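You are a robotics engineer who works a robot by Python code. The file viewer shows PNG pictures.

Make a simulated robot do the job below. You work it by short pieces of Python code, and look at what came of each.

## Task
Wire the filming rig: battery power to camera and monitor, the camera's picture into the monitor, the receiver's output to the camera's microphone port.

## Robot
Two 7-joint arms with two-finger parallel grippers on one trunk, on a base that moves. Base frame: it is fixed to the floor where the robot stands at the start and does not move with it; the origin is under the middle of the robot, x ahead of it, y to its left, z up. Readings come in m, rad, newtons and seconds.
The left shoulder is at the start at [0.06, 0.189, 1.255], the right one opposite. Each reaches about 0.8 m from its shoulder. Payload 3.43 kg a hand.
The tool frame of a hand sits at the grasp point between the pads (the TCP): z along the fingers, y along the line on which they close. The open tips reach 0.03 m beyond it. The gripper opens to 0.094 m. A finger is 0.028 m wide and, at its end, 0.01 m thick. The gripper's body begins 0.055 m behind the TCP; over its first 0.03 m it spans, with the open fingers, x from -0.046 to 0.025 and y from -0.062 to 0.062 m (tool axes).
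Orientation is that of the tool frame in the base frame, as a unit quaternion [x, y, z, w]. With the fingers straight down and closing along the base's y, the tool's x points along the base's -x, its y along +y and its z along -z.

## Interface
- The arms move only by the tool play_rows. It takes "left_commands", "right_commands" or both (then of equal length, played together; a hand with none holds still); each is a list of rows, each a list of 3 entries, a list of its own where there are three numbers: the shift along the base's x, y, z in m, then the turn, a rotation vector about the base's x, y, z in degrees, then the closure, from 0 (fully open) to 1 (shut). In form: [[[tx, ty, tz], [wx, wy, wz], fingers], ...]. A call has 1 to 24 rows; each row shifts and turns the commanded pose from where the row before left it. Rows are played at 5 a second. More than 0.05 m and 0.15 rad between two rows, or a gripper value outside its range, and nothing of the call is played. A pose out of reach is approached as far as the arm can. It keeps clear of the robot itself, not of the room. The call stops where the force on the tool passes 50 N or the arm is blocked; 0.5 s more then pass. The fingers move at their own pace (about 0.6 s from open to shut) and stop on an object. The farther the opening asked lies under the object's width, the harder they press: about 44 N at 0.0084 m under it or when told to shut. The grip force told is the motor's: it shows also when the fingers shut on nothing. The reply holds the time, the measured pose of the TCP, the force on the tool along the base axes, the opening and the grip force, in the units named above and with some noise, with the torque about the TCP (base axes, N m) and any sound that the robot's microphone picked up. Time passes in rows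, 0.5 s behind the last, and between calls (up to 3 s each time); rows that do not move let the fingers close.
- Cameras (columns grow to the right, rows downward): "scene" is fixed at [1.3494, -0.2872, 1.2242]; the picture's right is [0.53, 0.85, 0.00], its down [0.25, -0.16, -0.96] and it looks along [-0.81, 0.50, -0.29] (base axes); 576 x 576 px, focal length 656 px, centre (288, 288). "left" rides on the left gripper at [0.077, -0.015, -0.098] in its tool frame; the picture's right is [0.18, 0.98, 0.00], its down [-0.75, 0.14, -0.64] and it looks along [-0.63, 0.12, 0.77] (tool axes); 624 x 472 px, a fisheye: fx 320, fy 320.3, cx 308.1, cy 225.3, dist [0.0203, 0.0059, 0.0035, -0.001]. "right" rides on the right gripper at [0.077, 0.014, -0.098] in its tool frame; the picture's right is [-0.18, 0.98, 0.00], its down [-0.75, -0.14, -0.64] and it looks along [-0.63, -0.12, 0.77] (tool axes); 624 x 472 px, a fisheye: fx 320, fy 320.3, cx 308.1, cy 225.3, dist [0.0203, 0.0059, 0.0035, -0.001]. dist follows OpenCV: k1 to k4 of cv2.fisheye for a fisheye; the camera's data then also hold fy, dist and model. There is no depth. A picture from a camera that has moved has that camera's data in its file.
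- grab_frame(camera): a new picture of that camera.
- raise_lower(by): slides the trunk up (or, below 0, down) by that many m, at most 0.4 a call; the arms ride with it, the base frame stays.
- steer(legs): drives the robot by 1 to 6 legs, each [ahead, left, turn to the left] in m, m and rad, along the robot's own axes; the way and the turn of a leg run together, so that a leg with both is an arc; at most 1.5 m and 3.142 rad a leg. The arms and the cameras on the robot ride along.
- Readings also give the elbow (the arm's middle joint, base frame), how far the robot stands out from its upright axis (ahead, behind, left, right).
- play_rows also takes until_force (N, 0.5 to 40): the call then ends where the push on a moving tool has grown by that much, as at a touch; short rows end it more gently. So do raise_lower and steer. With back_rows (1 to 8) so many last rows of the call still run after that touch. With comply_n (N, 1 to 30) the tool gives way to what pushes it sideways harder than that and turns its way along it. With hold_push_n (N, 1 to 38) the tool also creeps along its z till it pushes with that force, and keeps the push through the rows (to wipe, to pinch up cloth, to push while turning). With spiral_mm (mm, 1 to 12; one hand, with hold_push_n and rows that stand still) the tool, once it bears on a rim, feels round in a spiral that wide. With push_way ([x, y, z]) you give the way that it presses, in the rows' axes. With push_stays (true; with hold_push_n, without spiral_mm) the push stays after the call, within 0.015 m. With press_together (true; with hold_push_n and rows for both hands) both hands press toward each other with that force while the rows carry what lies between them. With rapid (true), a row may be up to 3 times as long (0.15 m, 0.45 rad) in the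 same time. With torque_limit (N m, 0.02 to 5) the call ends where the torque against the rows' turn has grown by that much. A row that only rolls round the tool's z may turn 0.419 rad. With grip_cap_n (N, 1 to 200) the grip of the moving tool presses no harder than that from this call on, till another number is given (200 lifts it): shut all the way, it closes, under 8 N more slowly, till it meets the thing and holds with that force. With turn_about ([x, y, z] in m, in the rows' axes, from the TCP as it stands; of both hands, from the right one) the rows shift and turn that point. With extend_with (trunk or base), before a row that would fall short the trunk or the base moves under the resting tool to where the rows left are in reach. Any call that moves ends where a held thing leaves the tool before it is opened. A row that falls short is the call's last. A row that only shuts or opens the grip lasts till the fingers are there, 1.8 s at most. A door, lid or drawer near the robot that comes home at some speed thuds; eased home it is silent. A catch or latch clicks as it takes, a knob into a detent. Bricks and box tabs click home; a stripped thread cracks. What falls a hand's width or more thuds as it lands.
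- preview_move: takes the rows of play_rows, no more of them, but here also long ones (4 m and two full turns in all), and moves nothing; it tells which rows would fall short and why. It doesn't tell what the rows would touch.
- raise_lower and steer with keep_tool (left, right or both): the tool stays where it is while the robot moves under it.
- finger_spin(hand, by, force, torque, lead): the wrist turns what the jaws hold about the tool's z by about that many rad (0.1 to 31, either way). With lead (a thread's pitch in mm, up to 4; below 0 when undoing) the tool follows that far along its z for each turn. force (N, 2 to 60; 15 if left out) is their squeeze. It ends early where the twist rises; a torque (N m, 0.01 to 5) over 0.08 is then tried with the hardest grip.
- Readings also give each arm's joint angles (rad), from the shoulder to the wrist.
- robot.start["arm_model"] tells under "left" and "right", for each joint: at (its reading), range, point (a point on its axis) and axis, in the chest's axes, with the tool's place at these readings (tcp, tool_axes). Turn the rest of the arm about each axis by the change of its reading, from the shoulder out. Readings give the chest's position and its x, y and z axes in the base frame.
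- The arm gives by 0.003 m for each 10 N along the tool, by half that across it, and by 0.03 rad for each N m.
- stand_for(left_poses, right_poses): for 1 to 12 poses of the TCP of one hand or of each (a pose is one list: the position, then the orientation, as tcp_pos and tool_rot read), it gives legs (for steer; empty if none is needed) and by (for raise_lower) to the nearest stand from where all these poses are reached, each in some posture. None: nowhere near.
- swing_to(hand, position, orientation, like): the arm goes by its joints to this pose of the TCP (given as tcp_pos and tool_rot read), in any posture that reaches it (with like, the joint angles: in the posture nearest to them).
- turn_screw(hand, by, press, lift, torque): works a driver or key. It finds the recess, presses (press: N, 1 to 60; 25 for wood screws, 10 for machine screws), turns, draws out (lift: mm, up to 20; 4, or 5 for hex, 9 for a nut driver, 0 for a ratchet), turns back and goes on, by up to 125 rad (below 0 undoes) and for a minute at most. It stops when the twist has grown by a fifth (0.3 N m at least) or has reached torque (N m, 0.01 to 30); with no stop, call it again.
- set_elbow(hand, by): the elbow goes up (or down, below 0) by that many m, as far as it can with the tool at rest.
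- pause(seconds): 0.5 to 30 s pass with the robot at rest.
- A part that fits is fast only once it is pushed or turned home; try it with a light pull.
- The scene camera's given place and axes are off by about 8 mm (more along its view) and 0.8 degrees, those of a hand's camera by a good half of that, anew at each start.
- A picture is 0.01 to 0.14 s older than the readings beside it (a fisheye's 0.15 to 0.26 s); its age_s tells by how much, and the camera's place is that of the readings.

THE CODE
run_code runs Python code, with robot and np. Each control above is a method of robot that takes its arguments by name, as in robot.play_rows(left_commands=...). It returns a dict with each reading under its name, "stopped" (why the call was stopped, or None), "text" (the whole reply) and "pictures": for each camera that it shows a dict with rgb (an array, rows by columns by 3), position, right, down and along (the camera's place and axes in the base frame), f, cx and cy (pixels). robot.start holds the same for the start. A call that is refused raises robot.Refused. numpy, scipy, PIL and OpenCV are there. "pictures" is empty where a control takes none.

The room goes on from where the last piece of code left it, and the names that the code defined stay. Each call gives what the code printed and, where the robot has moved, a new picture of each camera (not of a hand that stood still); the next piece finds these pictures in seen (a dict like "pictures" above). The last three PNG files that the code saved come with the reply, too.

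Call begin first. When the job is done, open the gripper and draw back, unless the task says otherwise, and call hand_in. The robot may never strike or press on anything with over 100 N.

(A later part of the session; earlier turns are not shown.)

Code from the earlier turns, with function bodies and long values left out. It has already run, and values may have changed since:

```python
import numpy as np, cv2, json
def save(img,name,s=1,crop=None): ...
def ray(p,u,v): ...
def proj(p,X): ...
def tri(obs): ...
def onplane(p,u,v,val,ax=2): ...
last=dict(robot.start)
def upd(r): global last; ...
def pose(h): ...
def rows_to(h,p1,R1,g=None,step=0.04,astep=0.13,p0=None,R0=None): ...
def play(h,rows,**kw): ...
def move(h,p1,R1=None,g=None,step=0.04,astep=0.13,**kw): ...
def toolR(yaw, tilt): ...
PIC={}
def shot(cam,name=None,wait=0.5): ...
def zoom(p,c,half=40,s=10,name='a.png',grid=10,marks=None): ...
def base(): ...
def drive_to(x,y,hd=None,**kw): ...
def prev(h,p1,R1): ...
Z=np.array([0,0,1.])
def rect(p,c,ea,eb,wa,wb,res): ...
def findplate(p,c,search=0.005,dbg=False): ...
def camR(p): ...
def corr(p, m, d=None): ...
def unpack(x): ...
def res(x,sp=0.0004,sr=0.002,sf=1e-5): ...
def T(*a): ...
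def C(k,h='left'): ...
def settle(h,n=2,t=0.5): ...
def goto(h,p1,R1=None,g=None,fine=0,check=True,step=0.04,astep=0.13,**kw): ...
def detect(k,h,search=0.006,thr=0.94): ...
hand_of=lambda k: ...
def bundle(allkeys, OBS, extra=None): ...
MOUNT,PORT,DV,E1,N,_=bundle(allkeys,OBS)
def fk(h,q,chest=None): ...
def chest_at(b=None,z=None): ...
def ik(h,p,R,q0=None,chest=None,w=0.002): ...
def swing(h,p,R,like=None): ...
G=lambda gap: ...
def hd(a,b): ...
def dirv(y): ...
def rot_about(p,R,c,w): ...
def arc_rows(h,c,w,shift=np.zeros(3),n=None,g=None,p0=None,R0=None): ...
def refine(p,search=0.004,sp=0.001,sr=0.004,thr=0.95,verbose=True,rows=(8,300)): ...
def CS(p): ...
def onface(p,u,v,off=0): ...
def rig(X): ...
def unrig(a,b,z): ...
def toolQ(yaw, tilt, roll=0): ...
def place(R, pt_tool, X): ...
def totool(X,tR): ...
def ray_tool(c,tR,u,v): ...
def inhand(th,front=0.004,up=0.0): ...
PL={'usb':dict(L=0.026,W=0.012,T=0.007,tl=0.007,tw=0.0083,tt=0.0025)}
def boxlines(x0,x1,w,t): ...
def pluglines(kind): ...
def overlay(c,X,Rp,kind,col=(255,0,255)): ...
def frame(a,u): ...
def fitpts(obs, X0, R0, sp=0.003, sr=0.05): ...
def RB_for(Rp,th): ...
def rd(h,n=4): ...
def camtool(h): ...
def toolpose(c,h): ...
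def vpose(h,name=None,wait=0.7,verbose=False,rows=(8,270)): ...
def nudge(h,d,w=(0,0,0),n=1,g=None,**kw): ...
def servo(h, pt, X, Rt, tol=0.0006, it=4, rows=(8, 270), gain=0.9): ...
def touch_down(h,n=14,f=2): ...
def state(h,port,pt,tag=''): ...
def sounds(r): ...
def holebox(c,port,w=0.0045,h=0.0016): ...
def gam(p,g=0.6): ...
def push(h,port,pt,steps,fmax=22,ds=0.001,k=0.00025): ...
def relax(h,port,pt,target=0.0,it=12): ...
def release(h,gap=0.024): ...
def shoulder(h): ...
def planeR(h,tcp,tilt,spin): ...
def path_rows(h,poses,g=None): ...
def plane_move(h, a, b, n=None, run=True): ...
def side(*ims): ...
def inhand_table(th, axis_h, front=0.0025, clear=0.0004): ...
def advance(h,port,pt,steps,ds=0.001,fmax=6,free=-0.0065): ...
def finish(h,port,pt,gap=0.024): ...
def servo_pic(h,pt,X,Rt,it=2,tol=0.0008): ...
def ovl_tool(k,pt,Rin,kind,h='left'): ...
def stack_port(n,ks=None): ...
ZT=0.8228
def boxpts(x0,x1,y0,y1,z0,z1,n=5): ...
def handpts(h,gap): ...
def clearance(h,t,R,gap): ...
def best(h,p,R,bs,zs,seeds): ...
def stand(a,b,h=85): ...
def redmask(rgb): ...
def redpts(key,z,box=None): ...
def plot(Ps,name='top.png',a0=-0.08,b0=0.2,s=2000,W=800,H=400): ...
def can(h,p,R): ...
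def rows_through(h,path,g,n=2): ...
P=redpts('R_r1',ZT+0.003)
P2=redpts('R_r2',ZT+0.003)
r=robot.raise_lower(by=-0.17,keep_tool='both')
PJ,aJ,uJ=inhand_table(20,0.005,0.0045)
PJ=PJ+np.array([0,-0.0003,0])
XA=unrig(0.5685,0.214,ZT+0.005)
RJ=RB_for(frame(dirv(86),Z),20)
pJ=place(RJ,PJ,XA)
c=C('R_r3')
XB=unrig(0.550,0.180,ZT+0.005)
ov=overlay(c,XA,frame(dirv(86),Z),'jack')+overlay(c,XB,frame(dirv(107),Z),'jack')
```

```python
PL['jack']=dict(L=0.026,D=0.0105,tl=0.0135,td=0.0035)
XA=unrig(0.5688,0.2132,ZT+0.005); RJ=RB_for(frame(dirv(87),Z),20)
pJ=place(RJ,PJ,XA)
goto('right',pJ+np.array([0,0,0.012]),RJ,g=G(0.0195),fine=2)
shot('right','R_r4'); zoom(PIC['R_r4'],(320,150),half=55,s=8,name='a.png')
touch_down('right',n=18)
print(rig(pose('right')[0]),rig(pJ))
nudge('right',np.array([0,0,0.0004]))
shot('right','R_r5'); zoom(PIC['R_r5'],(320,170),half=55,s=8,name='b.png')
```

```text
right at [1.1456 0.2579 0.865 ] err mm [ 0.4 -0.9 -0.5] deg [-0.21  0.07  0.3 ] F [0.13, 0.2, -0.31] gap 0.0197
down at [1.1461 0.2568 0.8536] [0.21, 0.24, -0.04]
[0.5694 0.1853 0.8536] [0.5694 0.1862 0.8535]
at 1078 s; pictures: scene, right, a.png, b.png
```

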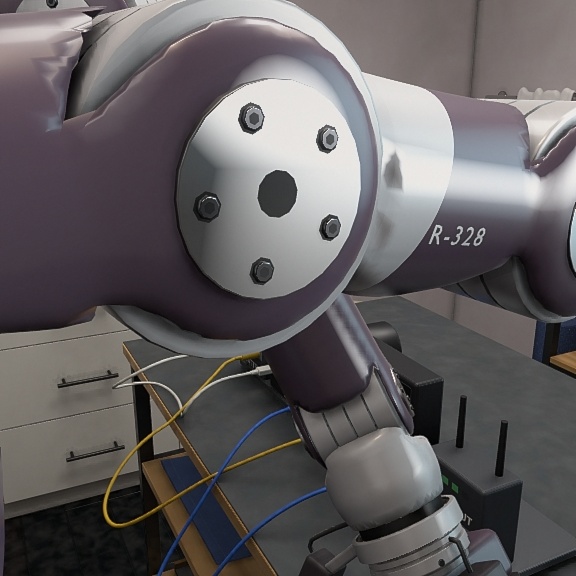

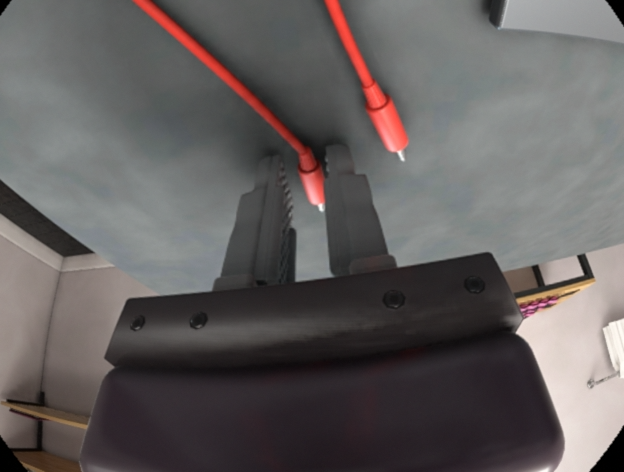

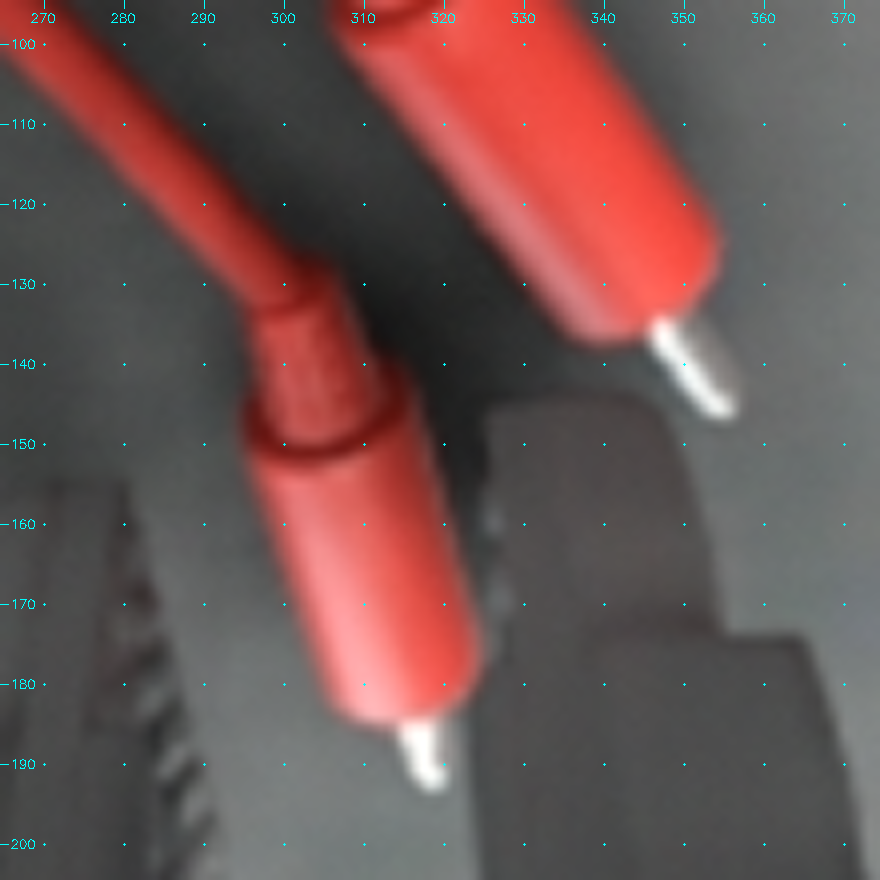

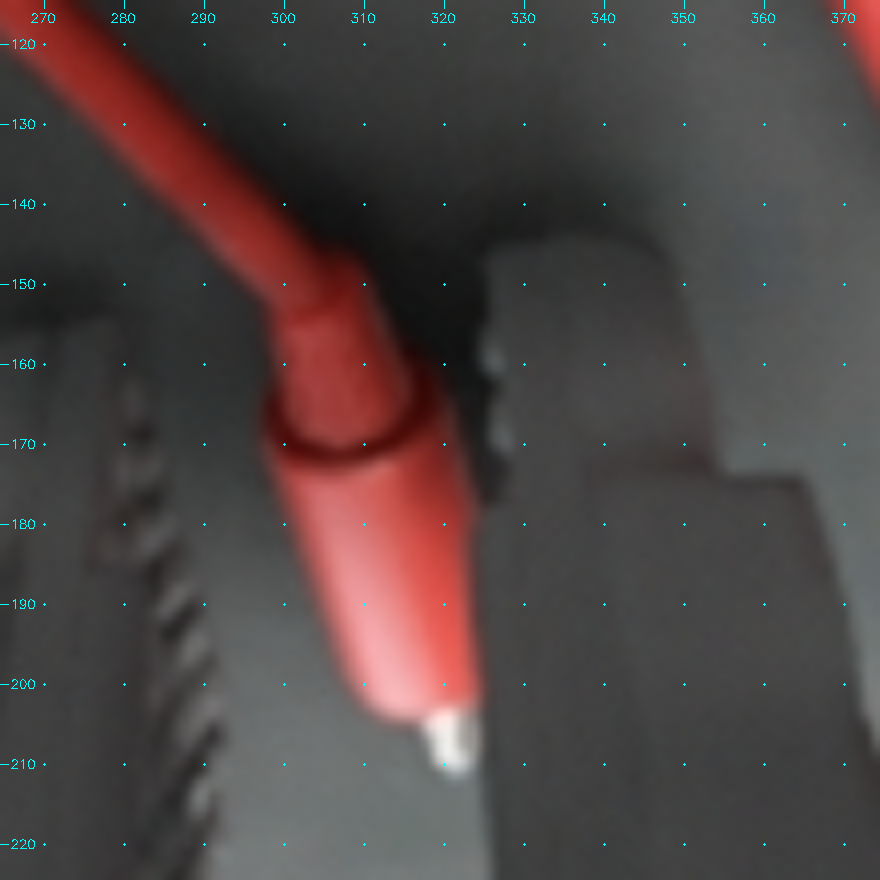

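```python
touch_down('right',n=6)
print(rig(pose('right')[0]),last['right_force'])
shot('right','R_r6'); zoom(PIC['R_r6'],(320,170),half=55,s=8,name='b.png')
```

```text
STOPPED: stopped in row 2 (right hand): the force on the tool changed by as much as was asked; the commanded pose now lies on the row's line, as far along as the tool got
down at [1.1469 0.2583 0.8538] [0.12, -0.41, 0.57]
[0.5708 0.1844 0.854 ] [0.3, 0.1, 1.0]
at 1080 s; pictures: scene, b.png
```

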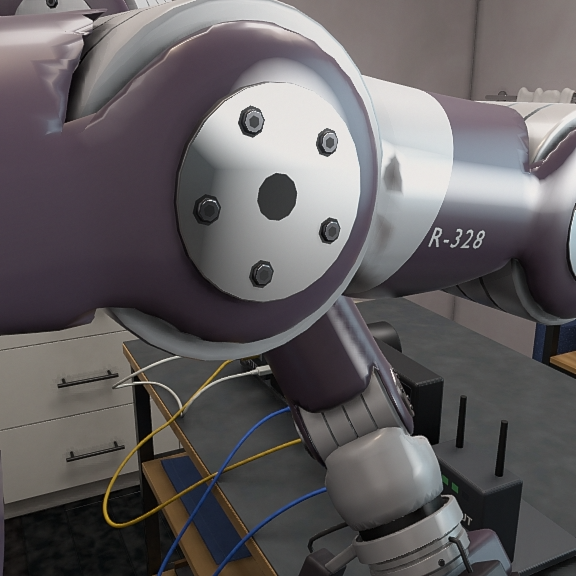

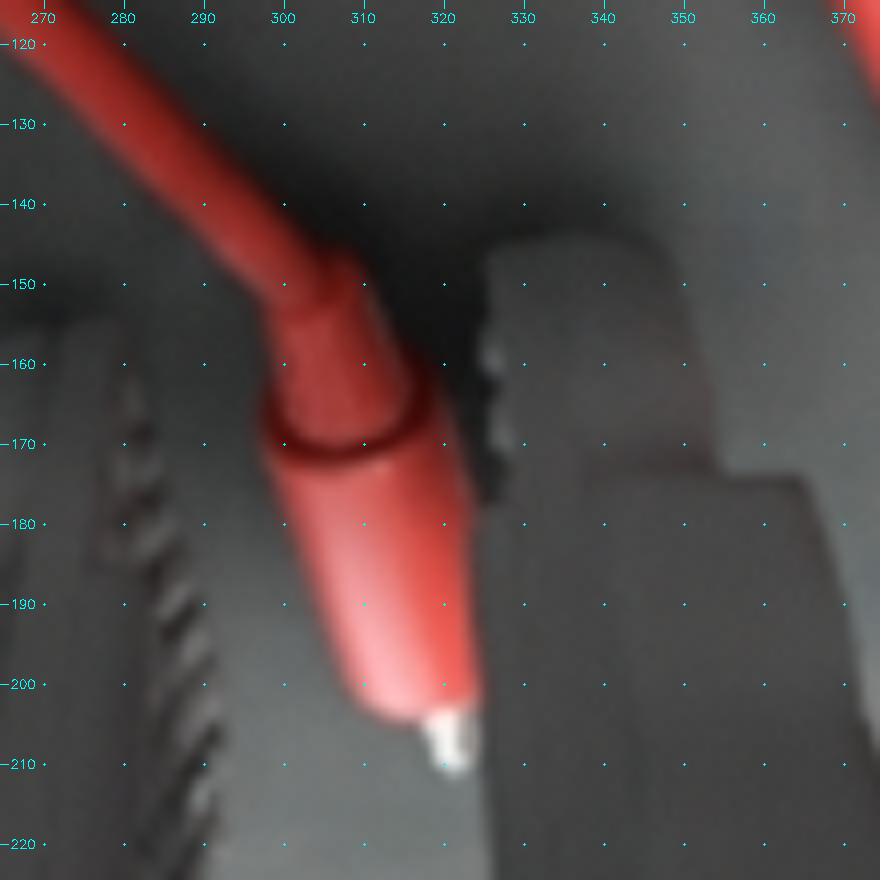

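```python
nudge('right',np.array([0,0,0.0003])-0.0015*E1)
play('right',[[[0,0,0],[0,0,0],G(0.014)]]*2)
play('right',[[[0,0,0],[0,0,0],1.0]]*3)
settle('right'); shot('right','R_r7')
tR,RR=pose('right'); print(rig(tR),last['right_finger_gap'],last['right_grip_force'],last['right_force'])
ax=RR.apply(aJ); ax[2]=0; ax/=np.linalg.norm(ax)
RJin=RR.inv()*frame(ax,Z)
c=C('R_r7'); X=tR+RR.apply(PJ); print(rig(X))
zoom(PIC['R_r7'],(310,180),half=40,s=11,name='a.png',marks=overlay(c,X,RR*RJin,'jack'))
```

```text
[0.5672 0.1859 0.8527] 0.0096 43.6 [-0.7, 0.5, 0.2]
[0.5665 0.2129 0.827 ]
at 1084 s; pictures: scene, right, a.png
```

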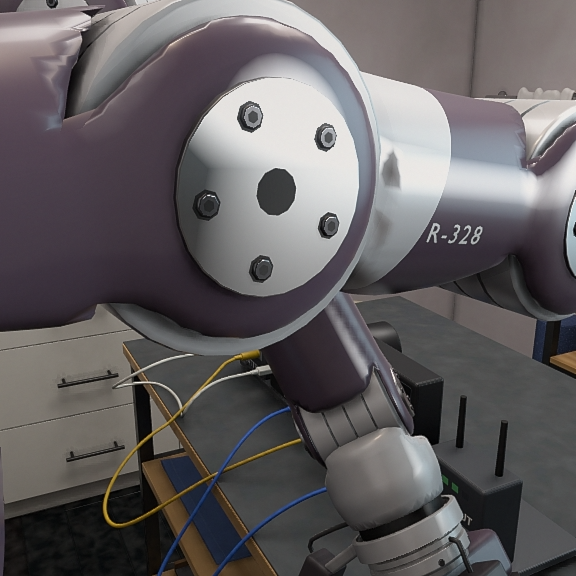

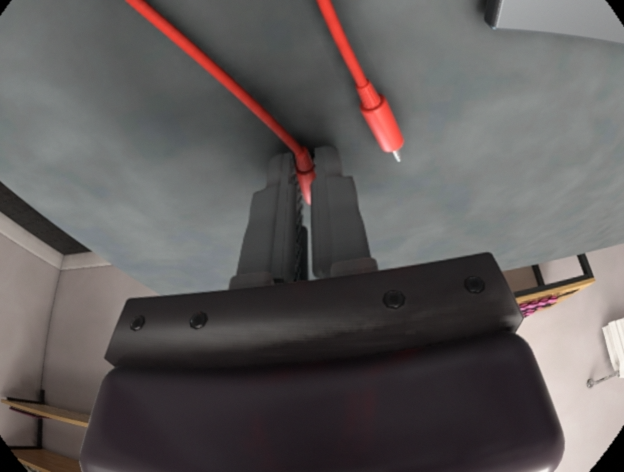

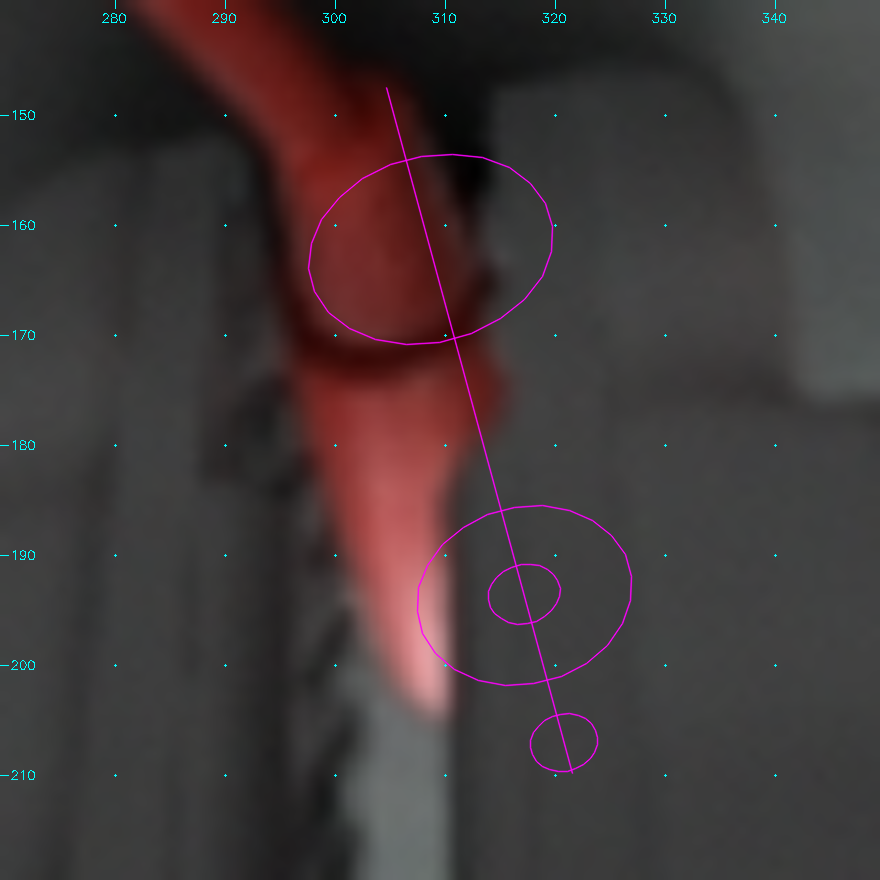

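```python
ov=ovl_tool('R_r7',PJ,RJin,'jack',h='right'); print(type(ov))
if isinstance(ov,list): zoom(PIC['R_r7'],(310,180),half=40,s=11,name='a.png',marks=ov)
```

```text
<class 'list'>
at 1084 s; pictures: a.png
```

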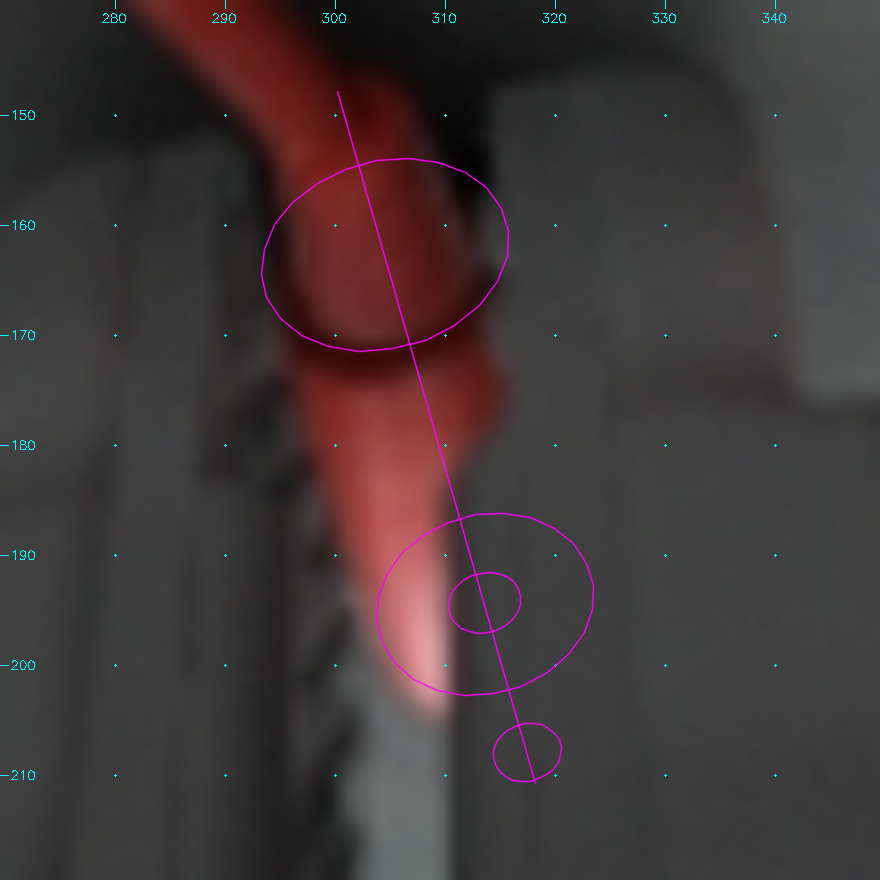

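```python
nudge('right',np.array([0,0,0.05]),n=4)
goto('right',unrig(0.68,0.15,0.93),toolQ(70,20),step=0.02)
goto('right',unrig(0.80,0.07,0.93),toolQ(40,20),step=0.02)
goto('left',unrig(0.615,-0.105,0.885),toolQ(65,35),step=0.01,astep=0.08)
print(last['left_joint angles'],last['right_joint angles'])
goto('right',unrig(0.85,0.0,0.915),toolQ(25,20),step=0.02)
print(last['right_joint angles'],np.linalg.norm(pose('left')[0]-pose('right')[0]))
```

```text
right at [1.2509 0.213  0.9301] err mm [-1.3 -0.1  0.1] deg [ 0.   -0.09 -0.12] F [0.16, 0.03, 0.02] gap 0.0096
right at [1.3664 0.1236 0.9311] err mm [1.6 0.6 1.1] deg [0.24 0.46 0.23] F [0.18, -0.08, -0.06] gap 0.0096
Traceback (most recent call last):
  File "code146", line 4, in <module>
    goto('left',unrig(0.615,-0.105,0.885),toolQ(65,35),step=0.01,astep=0.08)
    ~~~~^^^^^^^^^^^^^^^^^^^^^^^^^^^^^^^^^^^^^^^^^^^^^^^^^^^^^^^^^^^^^^^^^^^^
  File "code18", line 14, in goto
    raise RuntimeError('preview: '+t)
RuntimeError: preview: left hand would fall short: row 3, 4, 5 (row 3: joint 3, 5 at its end (1 is at the shoulder); short by 0.002 m and 0.07 rad; another posture of the arm reaches the last pose; with extend_with the robot looks for a place from which the rows are in reach)
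at 1090 s; pictures: scene, right
```

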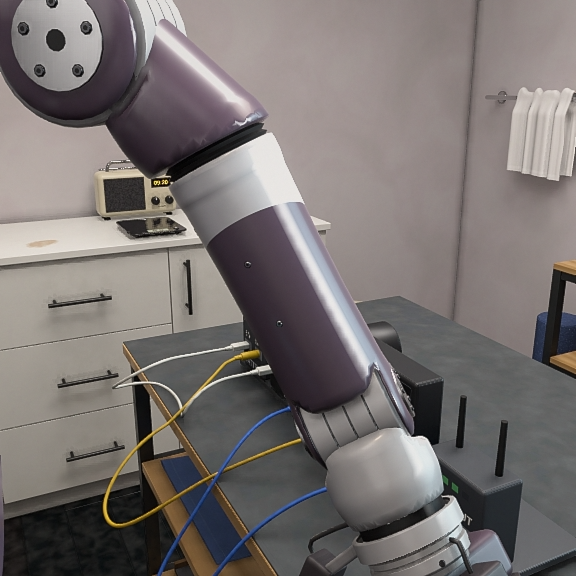

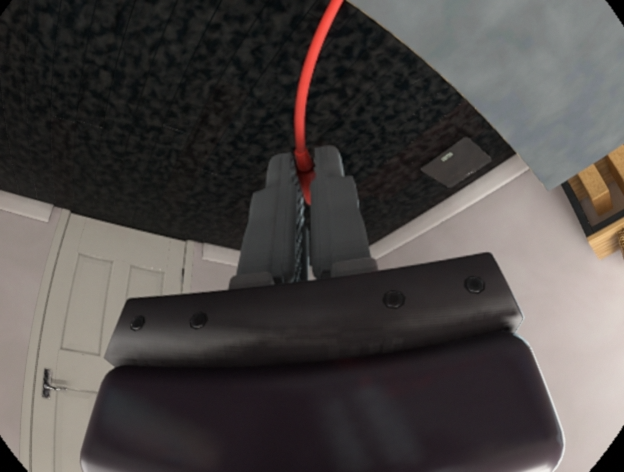

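```python
goto('left',unrig(0.625,-0.10,0.885),toolQ(25,15),step=0.01,astep=0.08)
print(last['left_joint angles'])
goto('left',unrig(0.625,-0.095,0.885),toolQ(65,12),step=0.01,astep=0.08)
print(last['left_joint angles'],last['right_joint angles'])
goto('right',unrig(0.86,0.0,0.915),toolQ(25,20),step=0.02)
print(last['right_joint angles'],np.linalg.norm(pose('left')[0]-pose('right')[0]))
```

```text
left at [ 1.1761 -0.0322  0.886 ] err mm [ 0.4 -1.   1. ] deg [-0.17  0.13 -0.08] F [-0.09, 0.15, -0.06] gap 0.0241
[-0.768, 1.126, -0.141, 1.761, 0.463, 0.157, -0.723]
left at [ 1.1753 -0.0257  0.8853] err mm [-0.8  0.5  0.3] deg [ 0.24  0.04 -0.13] F [-0.07, 0.35, -0.23] gap 0.0241
[-0.834, 1.154, -0.15, 1.688, -0.379, 0.281, 0.841] [0.206, 0.827, 0.398, 1.285, -0.511, 0.374, 1.026]
right at [1.4181 0.047  0.913 ] err mm [-0.4 -1.  -2. ] deg [-0.11 -0.32 -0.05] F [0.24, 0.27, -0.48] gap 0.0096
[0.335, 0.681, 0.623, 1.326, -0.778, 0.333, 1.428] 0.2550155485455739
at 1097 s; pictures: scene, right, left
```

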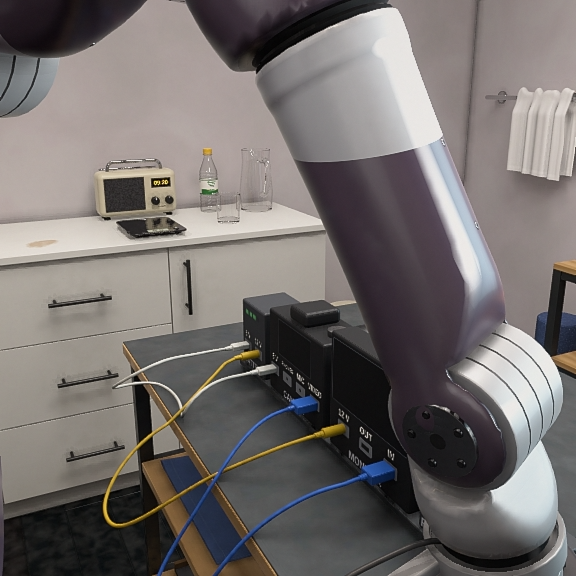

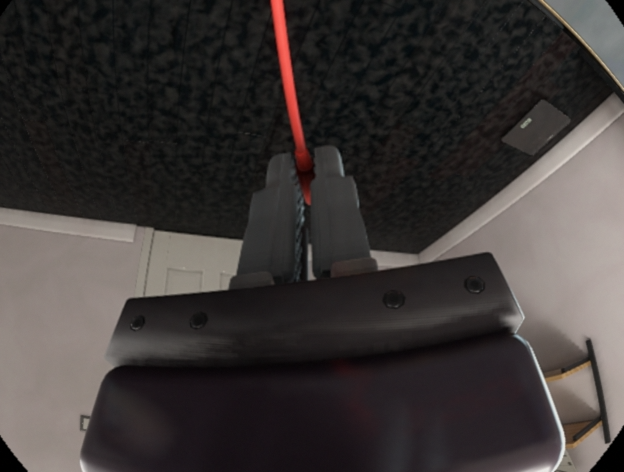

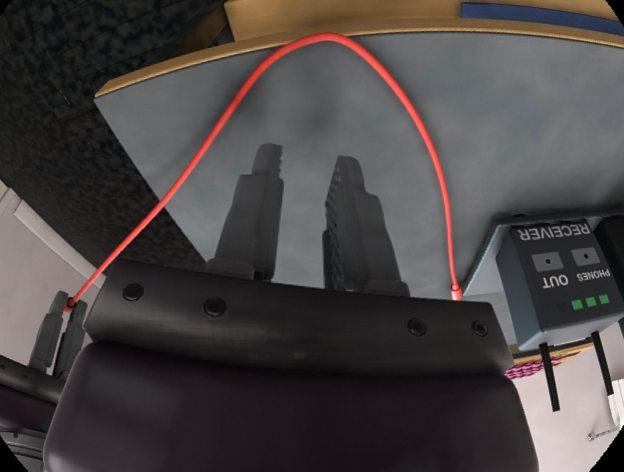

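```python
goto('left',unrig(0.615,-0.09,1.0),toolQ(70,14))
goto('left',unrig(0.57,0.08,1.04),toolQ(80,15))
settle('left'); shot('left','L_b1')
P=redpts('L_b1',ZT+0.003); plot([P],a0=0.48,b0=-0.12,s=2000,W=560,H=720)
print(last['left_joint angles'])
```

```text
left at [ 1.1681 -0.0174  0.9975] err mm [ 1.5  3.  -2.5] deg [0.04 0.14 0.09] F [-0.19, 0.16, -0.44] gap 0.0241
left at [1.133  0.15   1.0403] err mm [-3.5 -2.9  0.3] deg [-0.07  0.08  0.11] F [0.2, 0.08, 0.3] gap 0.0241
[-0.55, 1.129, -0.286, 1.234, -0.155, 0.836, 0.56]
at 1102 s; pictures: scene, left, top.png
```

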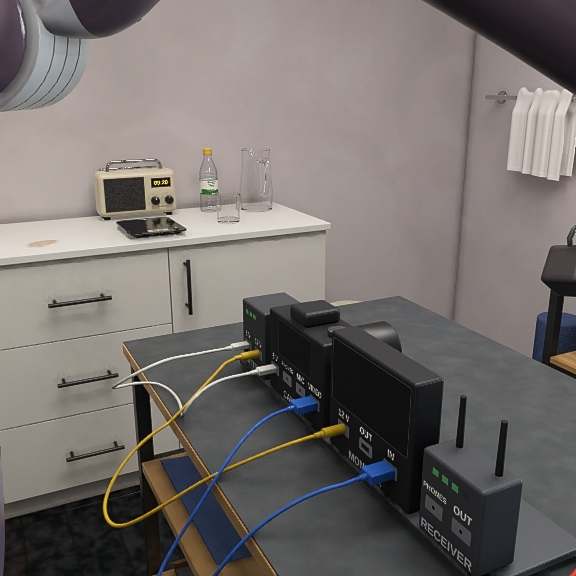

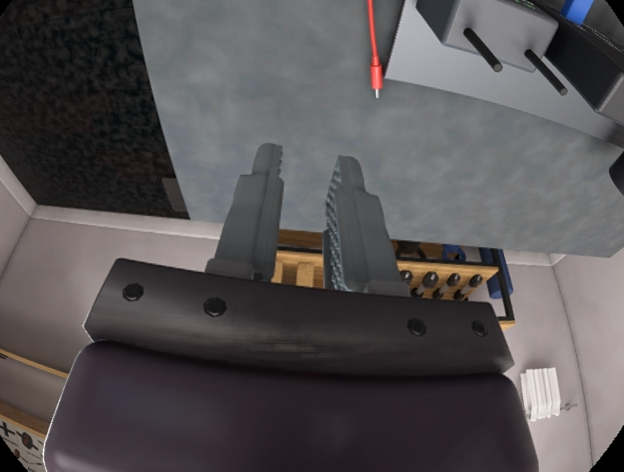

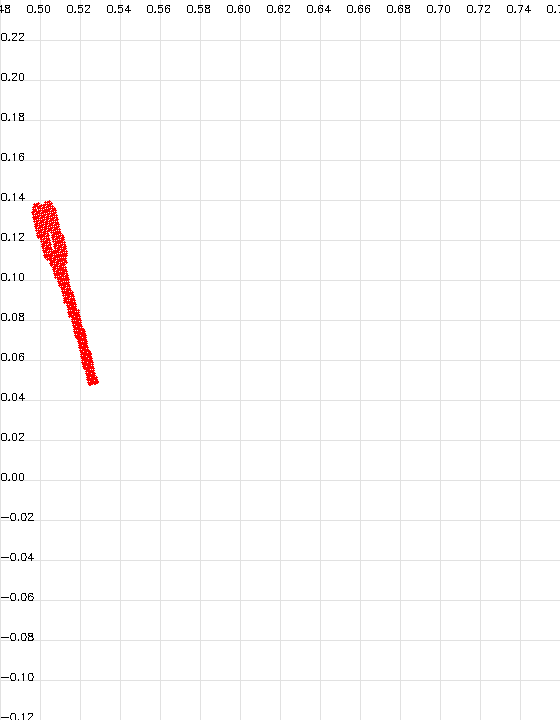

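```python
Sc=np.array([1.3494,-0.2872,1.2242]); cand=[]
for k,p in PIC.items():
    if p['rgb'].shape[0]==576: continue
    d=Sc-np.array(p['position']); al=d@np.array(p['along'])/np.linalg.norm(d)
    if al<0.3: continue
    try: uv=np.ravel(proj(C(k),Sc))
    except Exception as e: continue
    if 10<uv[0]<614 and 5<uv[1]<465: cand.append((k,uv.round(),round(np.linalg.norm(d),2)))
print(cand)
```

```text
[('L0', array([ 32., 440.]), np.float64(1.18)), ('Ra', array([446., 459.]), np.float64(1.17)), ('H0', array([113., 437.]), np.float64(0.74)), ('H1', array([106., 459.]), np.float64(0.74)), ('H2', array([106., 456.]), np.float64(0.74)), ('H3', array([106., 456.]), np.float64(0.74)), ('H4', array([399., 406.]), np.float64(0.79)), ('H5', array([402., 419.]), np.float64(0.78)), ('H6', array([402., 419.]), np.float64(0.78)), ('H7', array([402., 420.]), np.float64(0.78))]
at 1102 s; pictures: none, as the robot has not moved
```

```python
goto('left',unrig(0.58,0.0,1.12),toolQ(40,30))
goto('left',unrig(0.58,-0.04,1.14),toolQ(-5,48))
shot('left','L_sc'); print(proj(C('L_sc'),Sc),last['left_joint angles'])
```

```text
left at [1.1406 0.0729 1.1208] err mm [1.  0.6 0.8] deg [0.12 0.08 0.1 ] F [0.22, 0.01, -0.02] gap 0.0241
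left at [1.1368 0.0318 1.14  ] err mm [ 0.7 -0.7  0. ] deg [-0.13  0.06 -0.33] F [0.2, -0.03, -0.21] gap 0.0241
[ 52.1538 253.4578] [-0.361, 0.658, -0.155, 1.84, 1.169, 0.859, -2.053]
at 1108 s; pictures: scene, left
```

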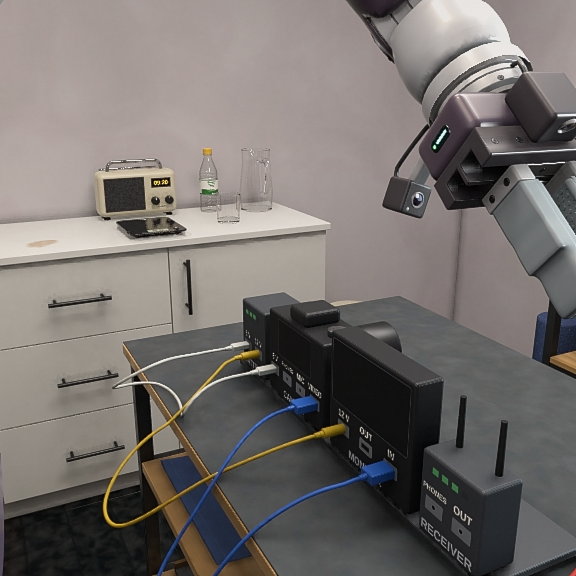

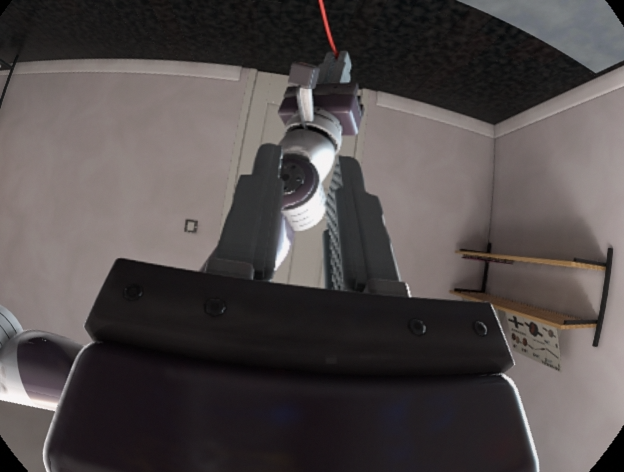

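```python
goto('left',unrig(0.58,0.0,1.10),toolQ(45,28))
goto('left',unrig(0.56,-0.01,1.04),toolQ(95,12))
goto('right',unrig(0.92,-0.15,0.95),toolQ(-5,20),step=0.02)
goto('right',unrig(0.93,-0.30,0.96),toolQ(-35,20),step=0.015)
print(last['right_joint angles'],last['left_joint angles'])
shot('left','L_b2'); P=redpts('L_b2',ZT+0.003); plot([P],a0=0.48,b0=-0.16,s=2000,W=560,H=720)
```

```text
left at [1.141  0.0724 1.1003] err mm [1.4 0.1 0.3] deg [-0.22 -0.04  0.16] F [-0.28, -0.2, 0.05] gap 0.0241
left at [1.118  0.0644 1.04  ] err mm [-0.8  0.3  0. ] deg [ 0.35  0.15 -0.09] F [-0.14, 0.03, 0.04] gap 0.0241
right at [ 1.4669 -0.1047  0.9519] err mm [1.6 1.9 1.9] deg [-0.14 -0.05 -0.14] F [0.12, -0.12, -0.07] gap 0.0096
right at [ 1.4602 -0.2592  0.9594] err mm [-2.  -2.3 -0.6] deg [0.17 0.15 0.16] F [0.1, 0.36, -0.13] gap 0.0096
[0.894, -0.073, 1.157, 1.703, -0.99, 0.386, 2.128] [-0.644, 0.876, -0.168, 1.576, -0.241, 0.723, 0.991]
at 1119 s; pictures: scene, right, left, top.png
```

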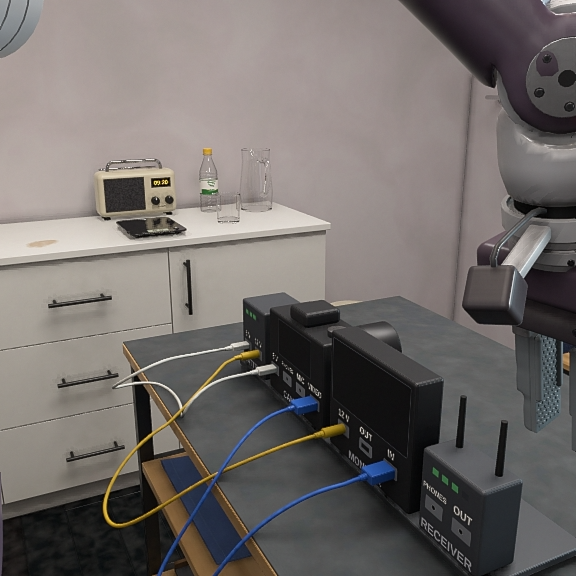

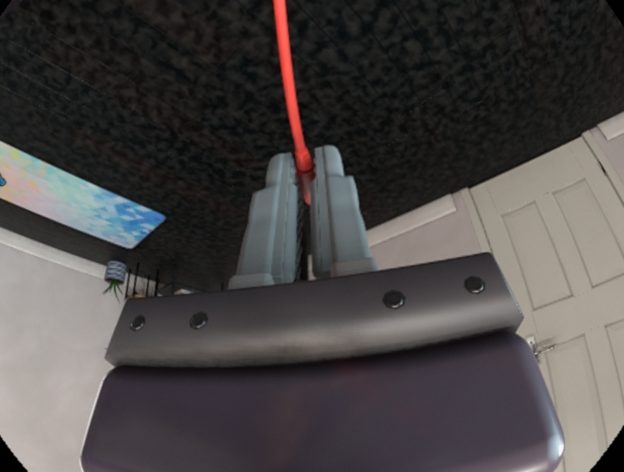

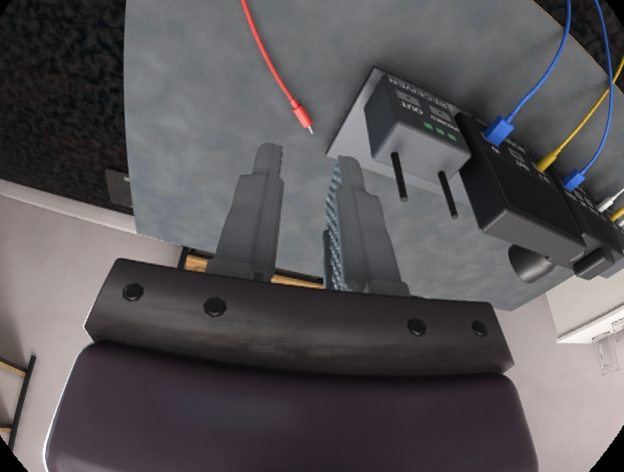

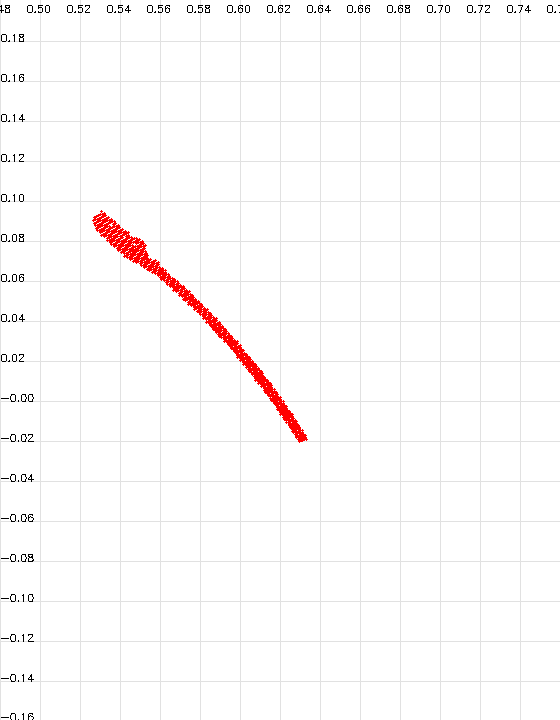

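```python
goto('right',unrig(0.935,-0.39,0.95),toolQ(-45,20),step=0.01)
print(last['right_joint angles'])
r=robot.pause(seconds=1.5); upd(r)
shot('left','L_b3'); P2=redpts('L_b3',ZT+0.003); plot([P,P2],a0=0.48,b0=-0.16,s=2000,W=560,H=720)
```

```text
right at [ 1.4585 -0.3471  0.9498] err mm [-0.9 -0.1 -0.2] deg [-0.2   0.02  0.07] F [0.08, 0.28, -0.24] gap 0.0096
[1.173, -0.155, 1.237, 1.766, -1.199, 0.335, 2.244]
at 1124 s; pictures: scene, right, top.png
```

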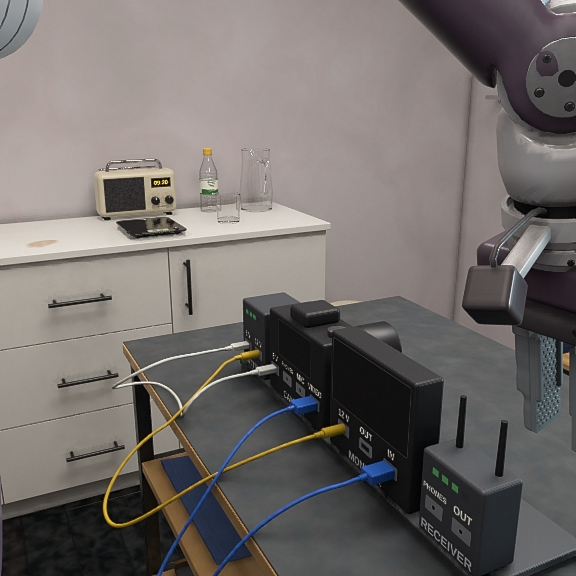

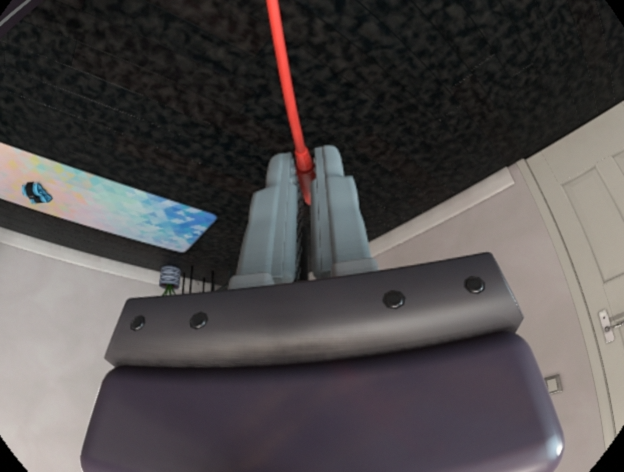

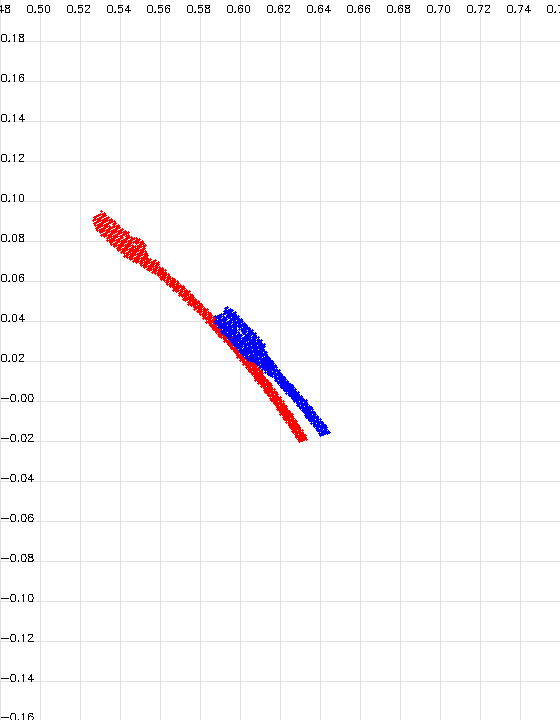

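```python
PK,aK,uK=inhand_table(20,0.00525,0.0045); PK=PK+np.array([0,-0.001,0])
XB=unrig(0.592,0.042,ZT+0.00525); hB=125
RK=RB_for(frame(dirv(hB),Z),20); pK=place(RK,PK,XB); print(rig(pK),can('left',pK,RK))
goto('left',pK+np.array([0,0,0.10]),RK,g=G(0.026))
goto('left',pK+np.array([0,0,0.022]),RK,fine=1)
settle('left'); shot('left','L_b4'); c=C('L_b4')
zoom(PIC['L_b4'],(305,145),half=45,s=10,name='a.png',marks=overlay(c,XB,frame(dirv(hB),Z),'jack'))
print(last['left_joint angles'])
```

```text
[0.6086 0.0207 0.8535] (array([-0.74,  1.54, -0.18,  0.92, -0.46,  0.87,  1.74]), 0.0001)
left at [1.167  0.0907 0.9529] err mm [-2.8  0.2 -0.6] deg [-0.08 -0.35 -0.04] F [-0.26, 0.06, 0.04] gap 0.0259
left at [1.1702 0.0918 0.8738] err mm [ 0.4  1.3 -1.8] deg [ 0.07  0.23 -0.13] F [-0.44, 0.49, -0.3] gap 0.0259
[-0.747, 1.47, -0.148, 0.939, -0.457, 0.888, 1.74]
at 1133 s; pictures: scene, left, a.png
```

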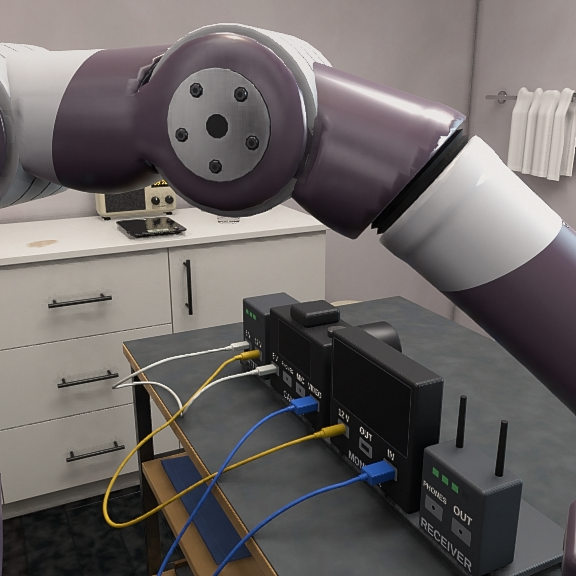

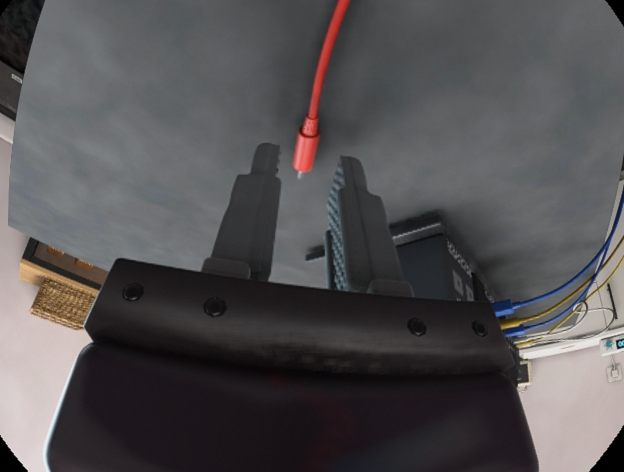

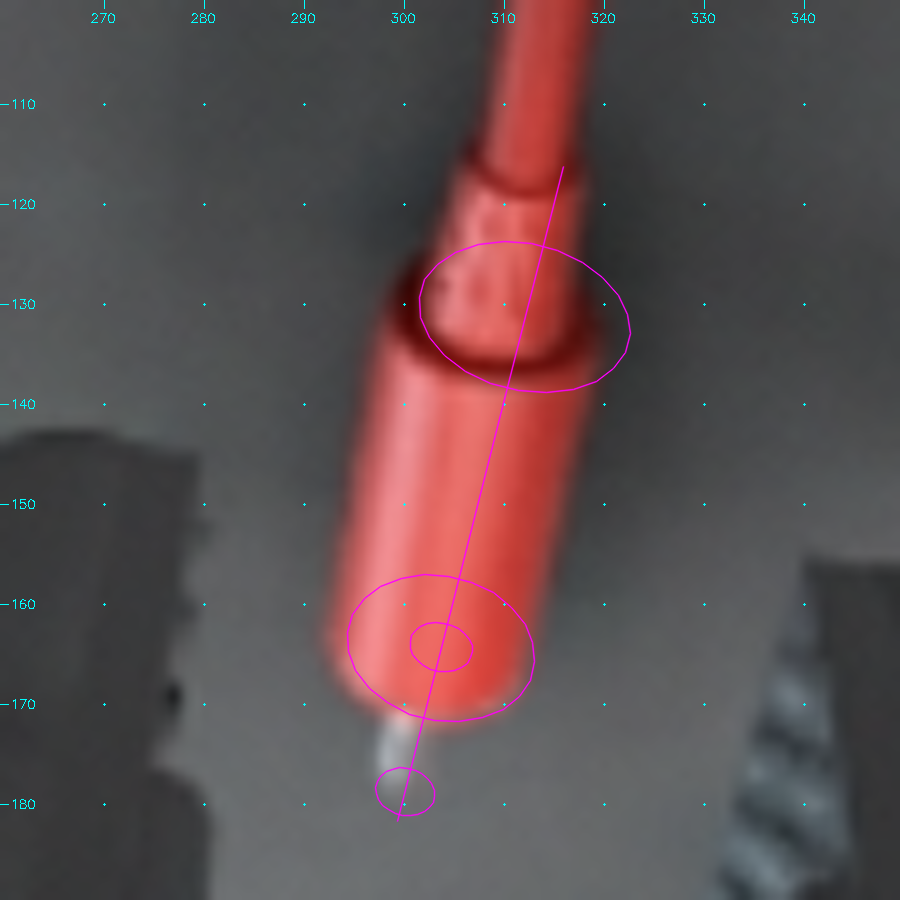

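```python
yv=RK.apply([0,1,0]); XB=XB-0.0011*yv; hB=126
RK=RB_for(frame(dirv(hB),Z),20); pK=place(RK,PK,XB)
goto('left',pK+np.array([0,0,0.006]),RK,fine=2)
touch_down('left',n=16)
print(rig(pose('left')[0]),rig(pK),last['left_force'])
nudge('left',np.array([0,0,0.0003]))
shot('left','L_b5'); 
ax=RK.apply(aK); RKin=RK.inv()*frame(dirv(hB),Z)
zoom(PIC['L_b5'],(305,180),half=40,s=11,name='a.png',marks=ovl_tool('L_b5',PK,RKin,'jack',h='left'))
```

```text
left at [1.1717 0.0904 0.8606] err mm [ 0.6 -0.9  1.1] deg [-0.15 -0.   -0.21] F [0.42, -0.15, -0.18] gap 0.0259
STOPPED: stopped in row 12 (left hand): the force on the tool changed by as much as was asked; the commanded pose now lies on the row's line, as far along as the tool got
down at [1.172  0.0918 0.8538] [-0.26, 0.04, 0.6]
[0.6111 0.0218 0.8528] [0.6098 0.0217 0.8535] [0.8, 0.1, 0.9]
at 1144 s; pictures: scene, left, a.png
```

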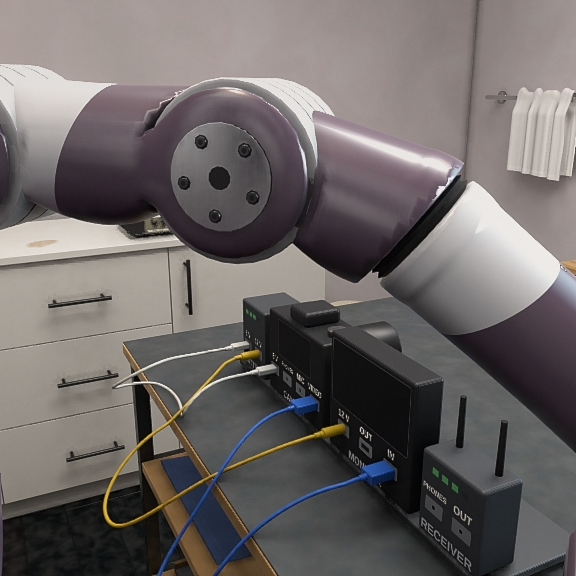

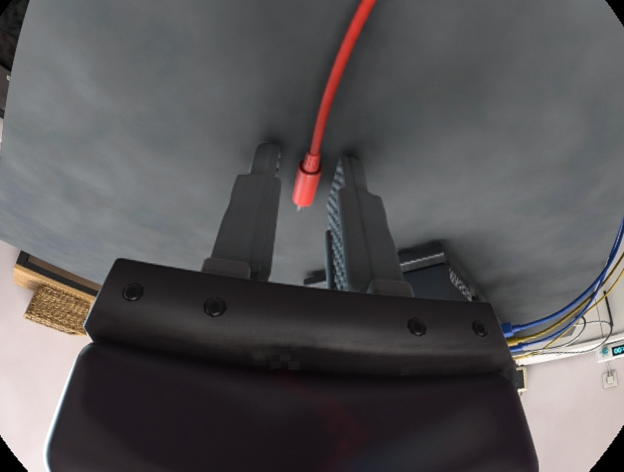

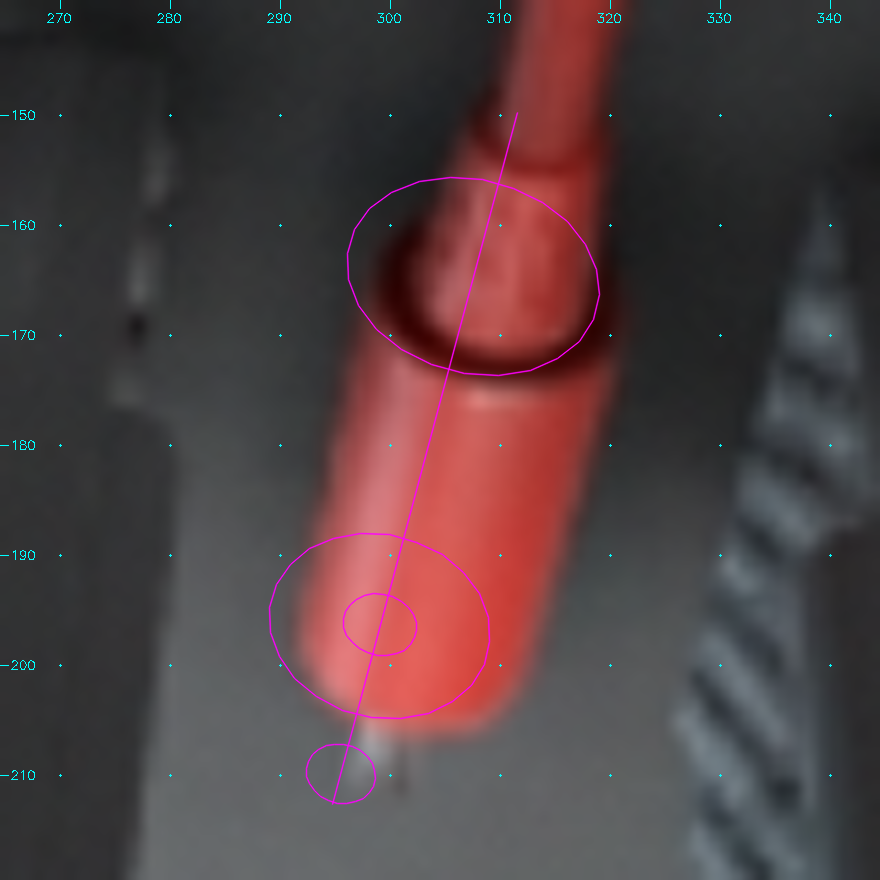

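```python
nudge('left',0.0011*yv)
play('left',[[[0,0,0],[0,0,0],G(0.014)]]*2)
play('left',[[[0,0,0],[0,0,0],1.0]]*3)
settle('left'); tL,RL=pose('left'); print(rig(tL),last['left_finger_gap'],last['left_grip_force'],last['left_force'])
ax=RL.apply(aK); ax[2]=0; ax/=np.linalg.norm(ax); RKin=RL.inv()*frame(ax,Z)
shot('left','L_b6')
zoom(PIC['L_b6'],(305,180),half=40,s=11,name='a.png',marks=ovl_tool('L_b6',PK,RKin,'jack',h='left'))
nudge('left',np.array([0,0,0.04])-0.02*ax,n=4)
shot('left','L_b7')
zoom(PIC['L_b7'],(305,180),half=40,s=11,name='b.png',marks=ovl_tool('L_b7',PK,RKin,'jack',h='left'))
print(last['left_finger_gap'])
```

```text
[0.6112 0.0216 0.8536] 0.0092 43.5 [-0.2, 0.3, -0.2]
0.0092
at 1149 s; pictures: scene, left, a.png, b.png
```

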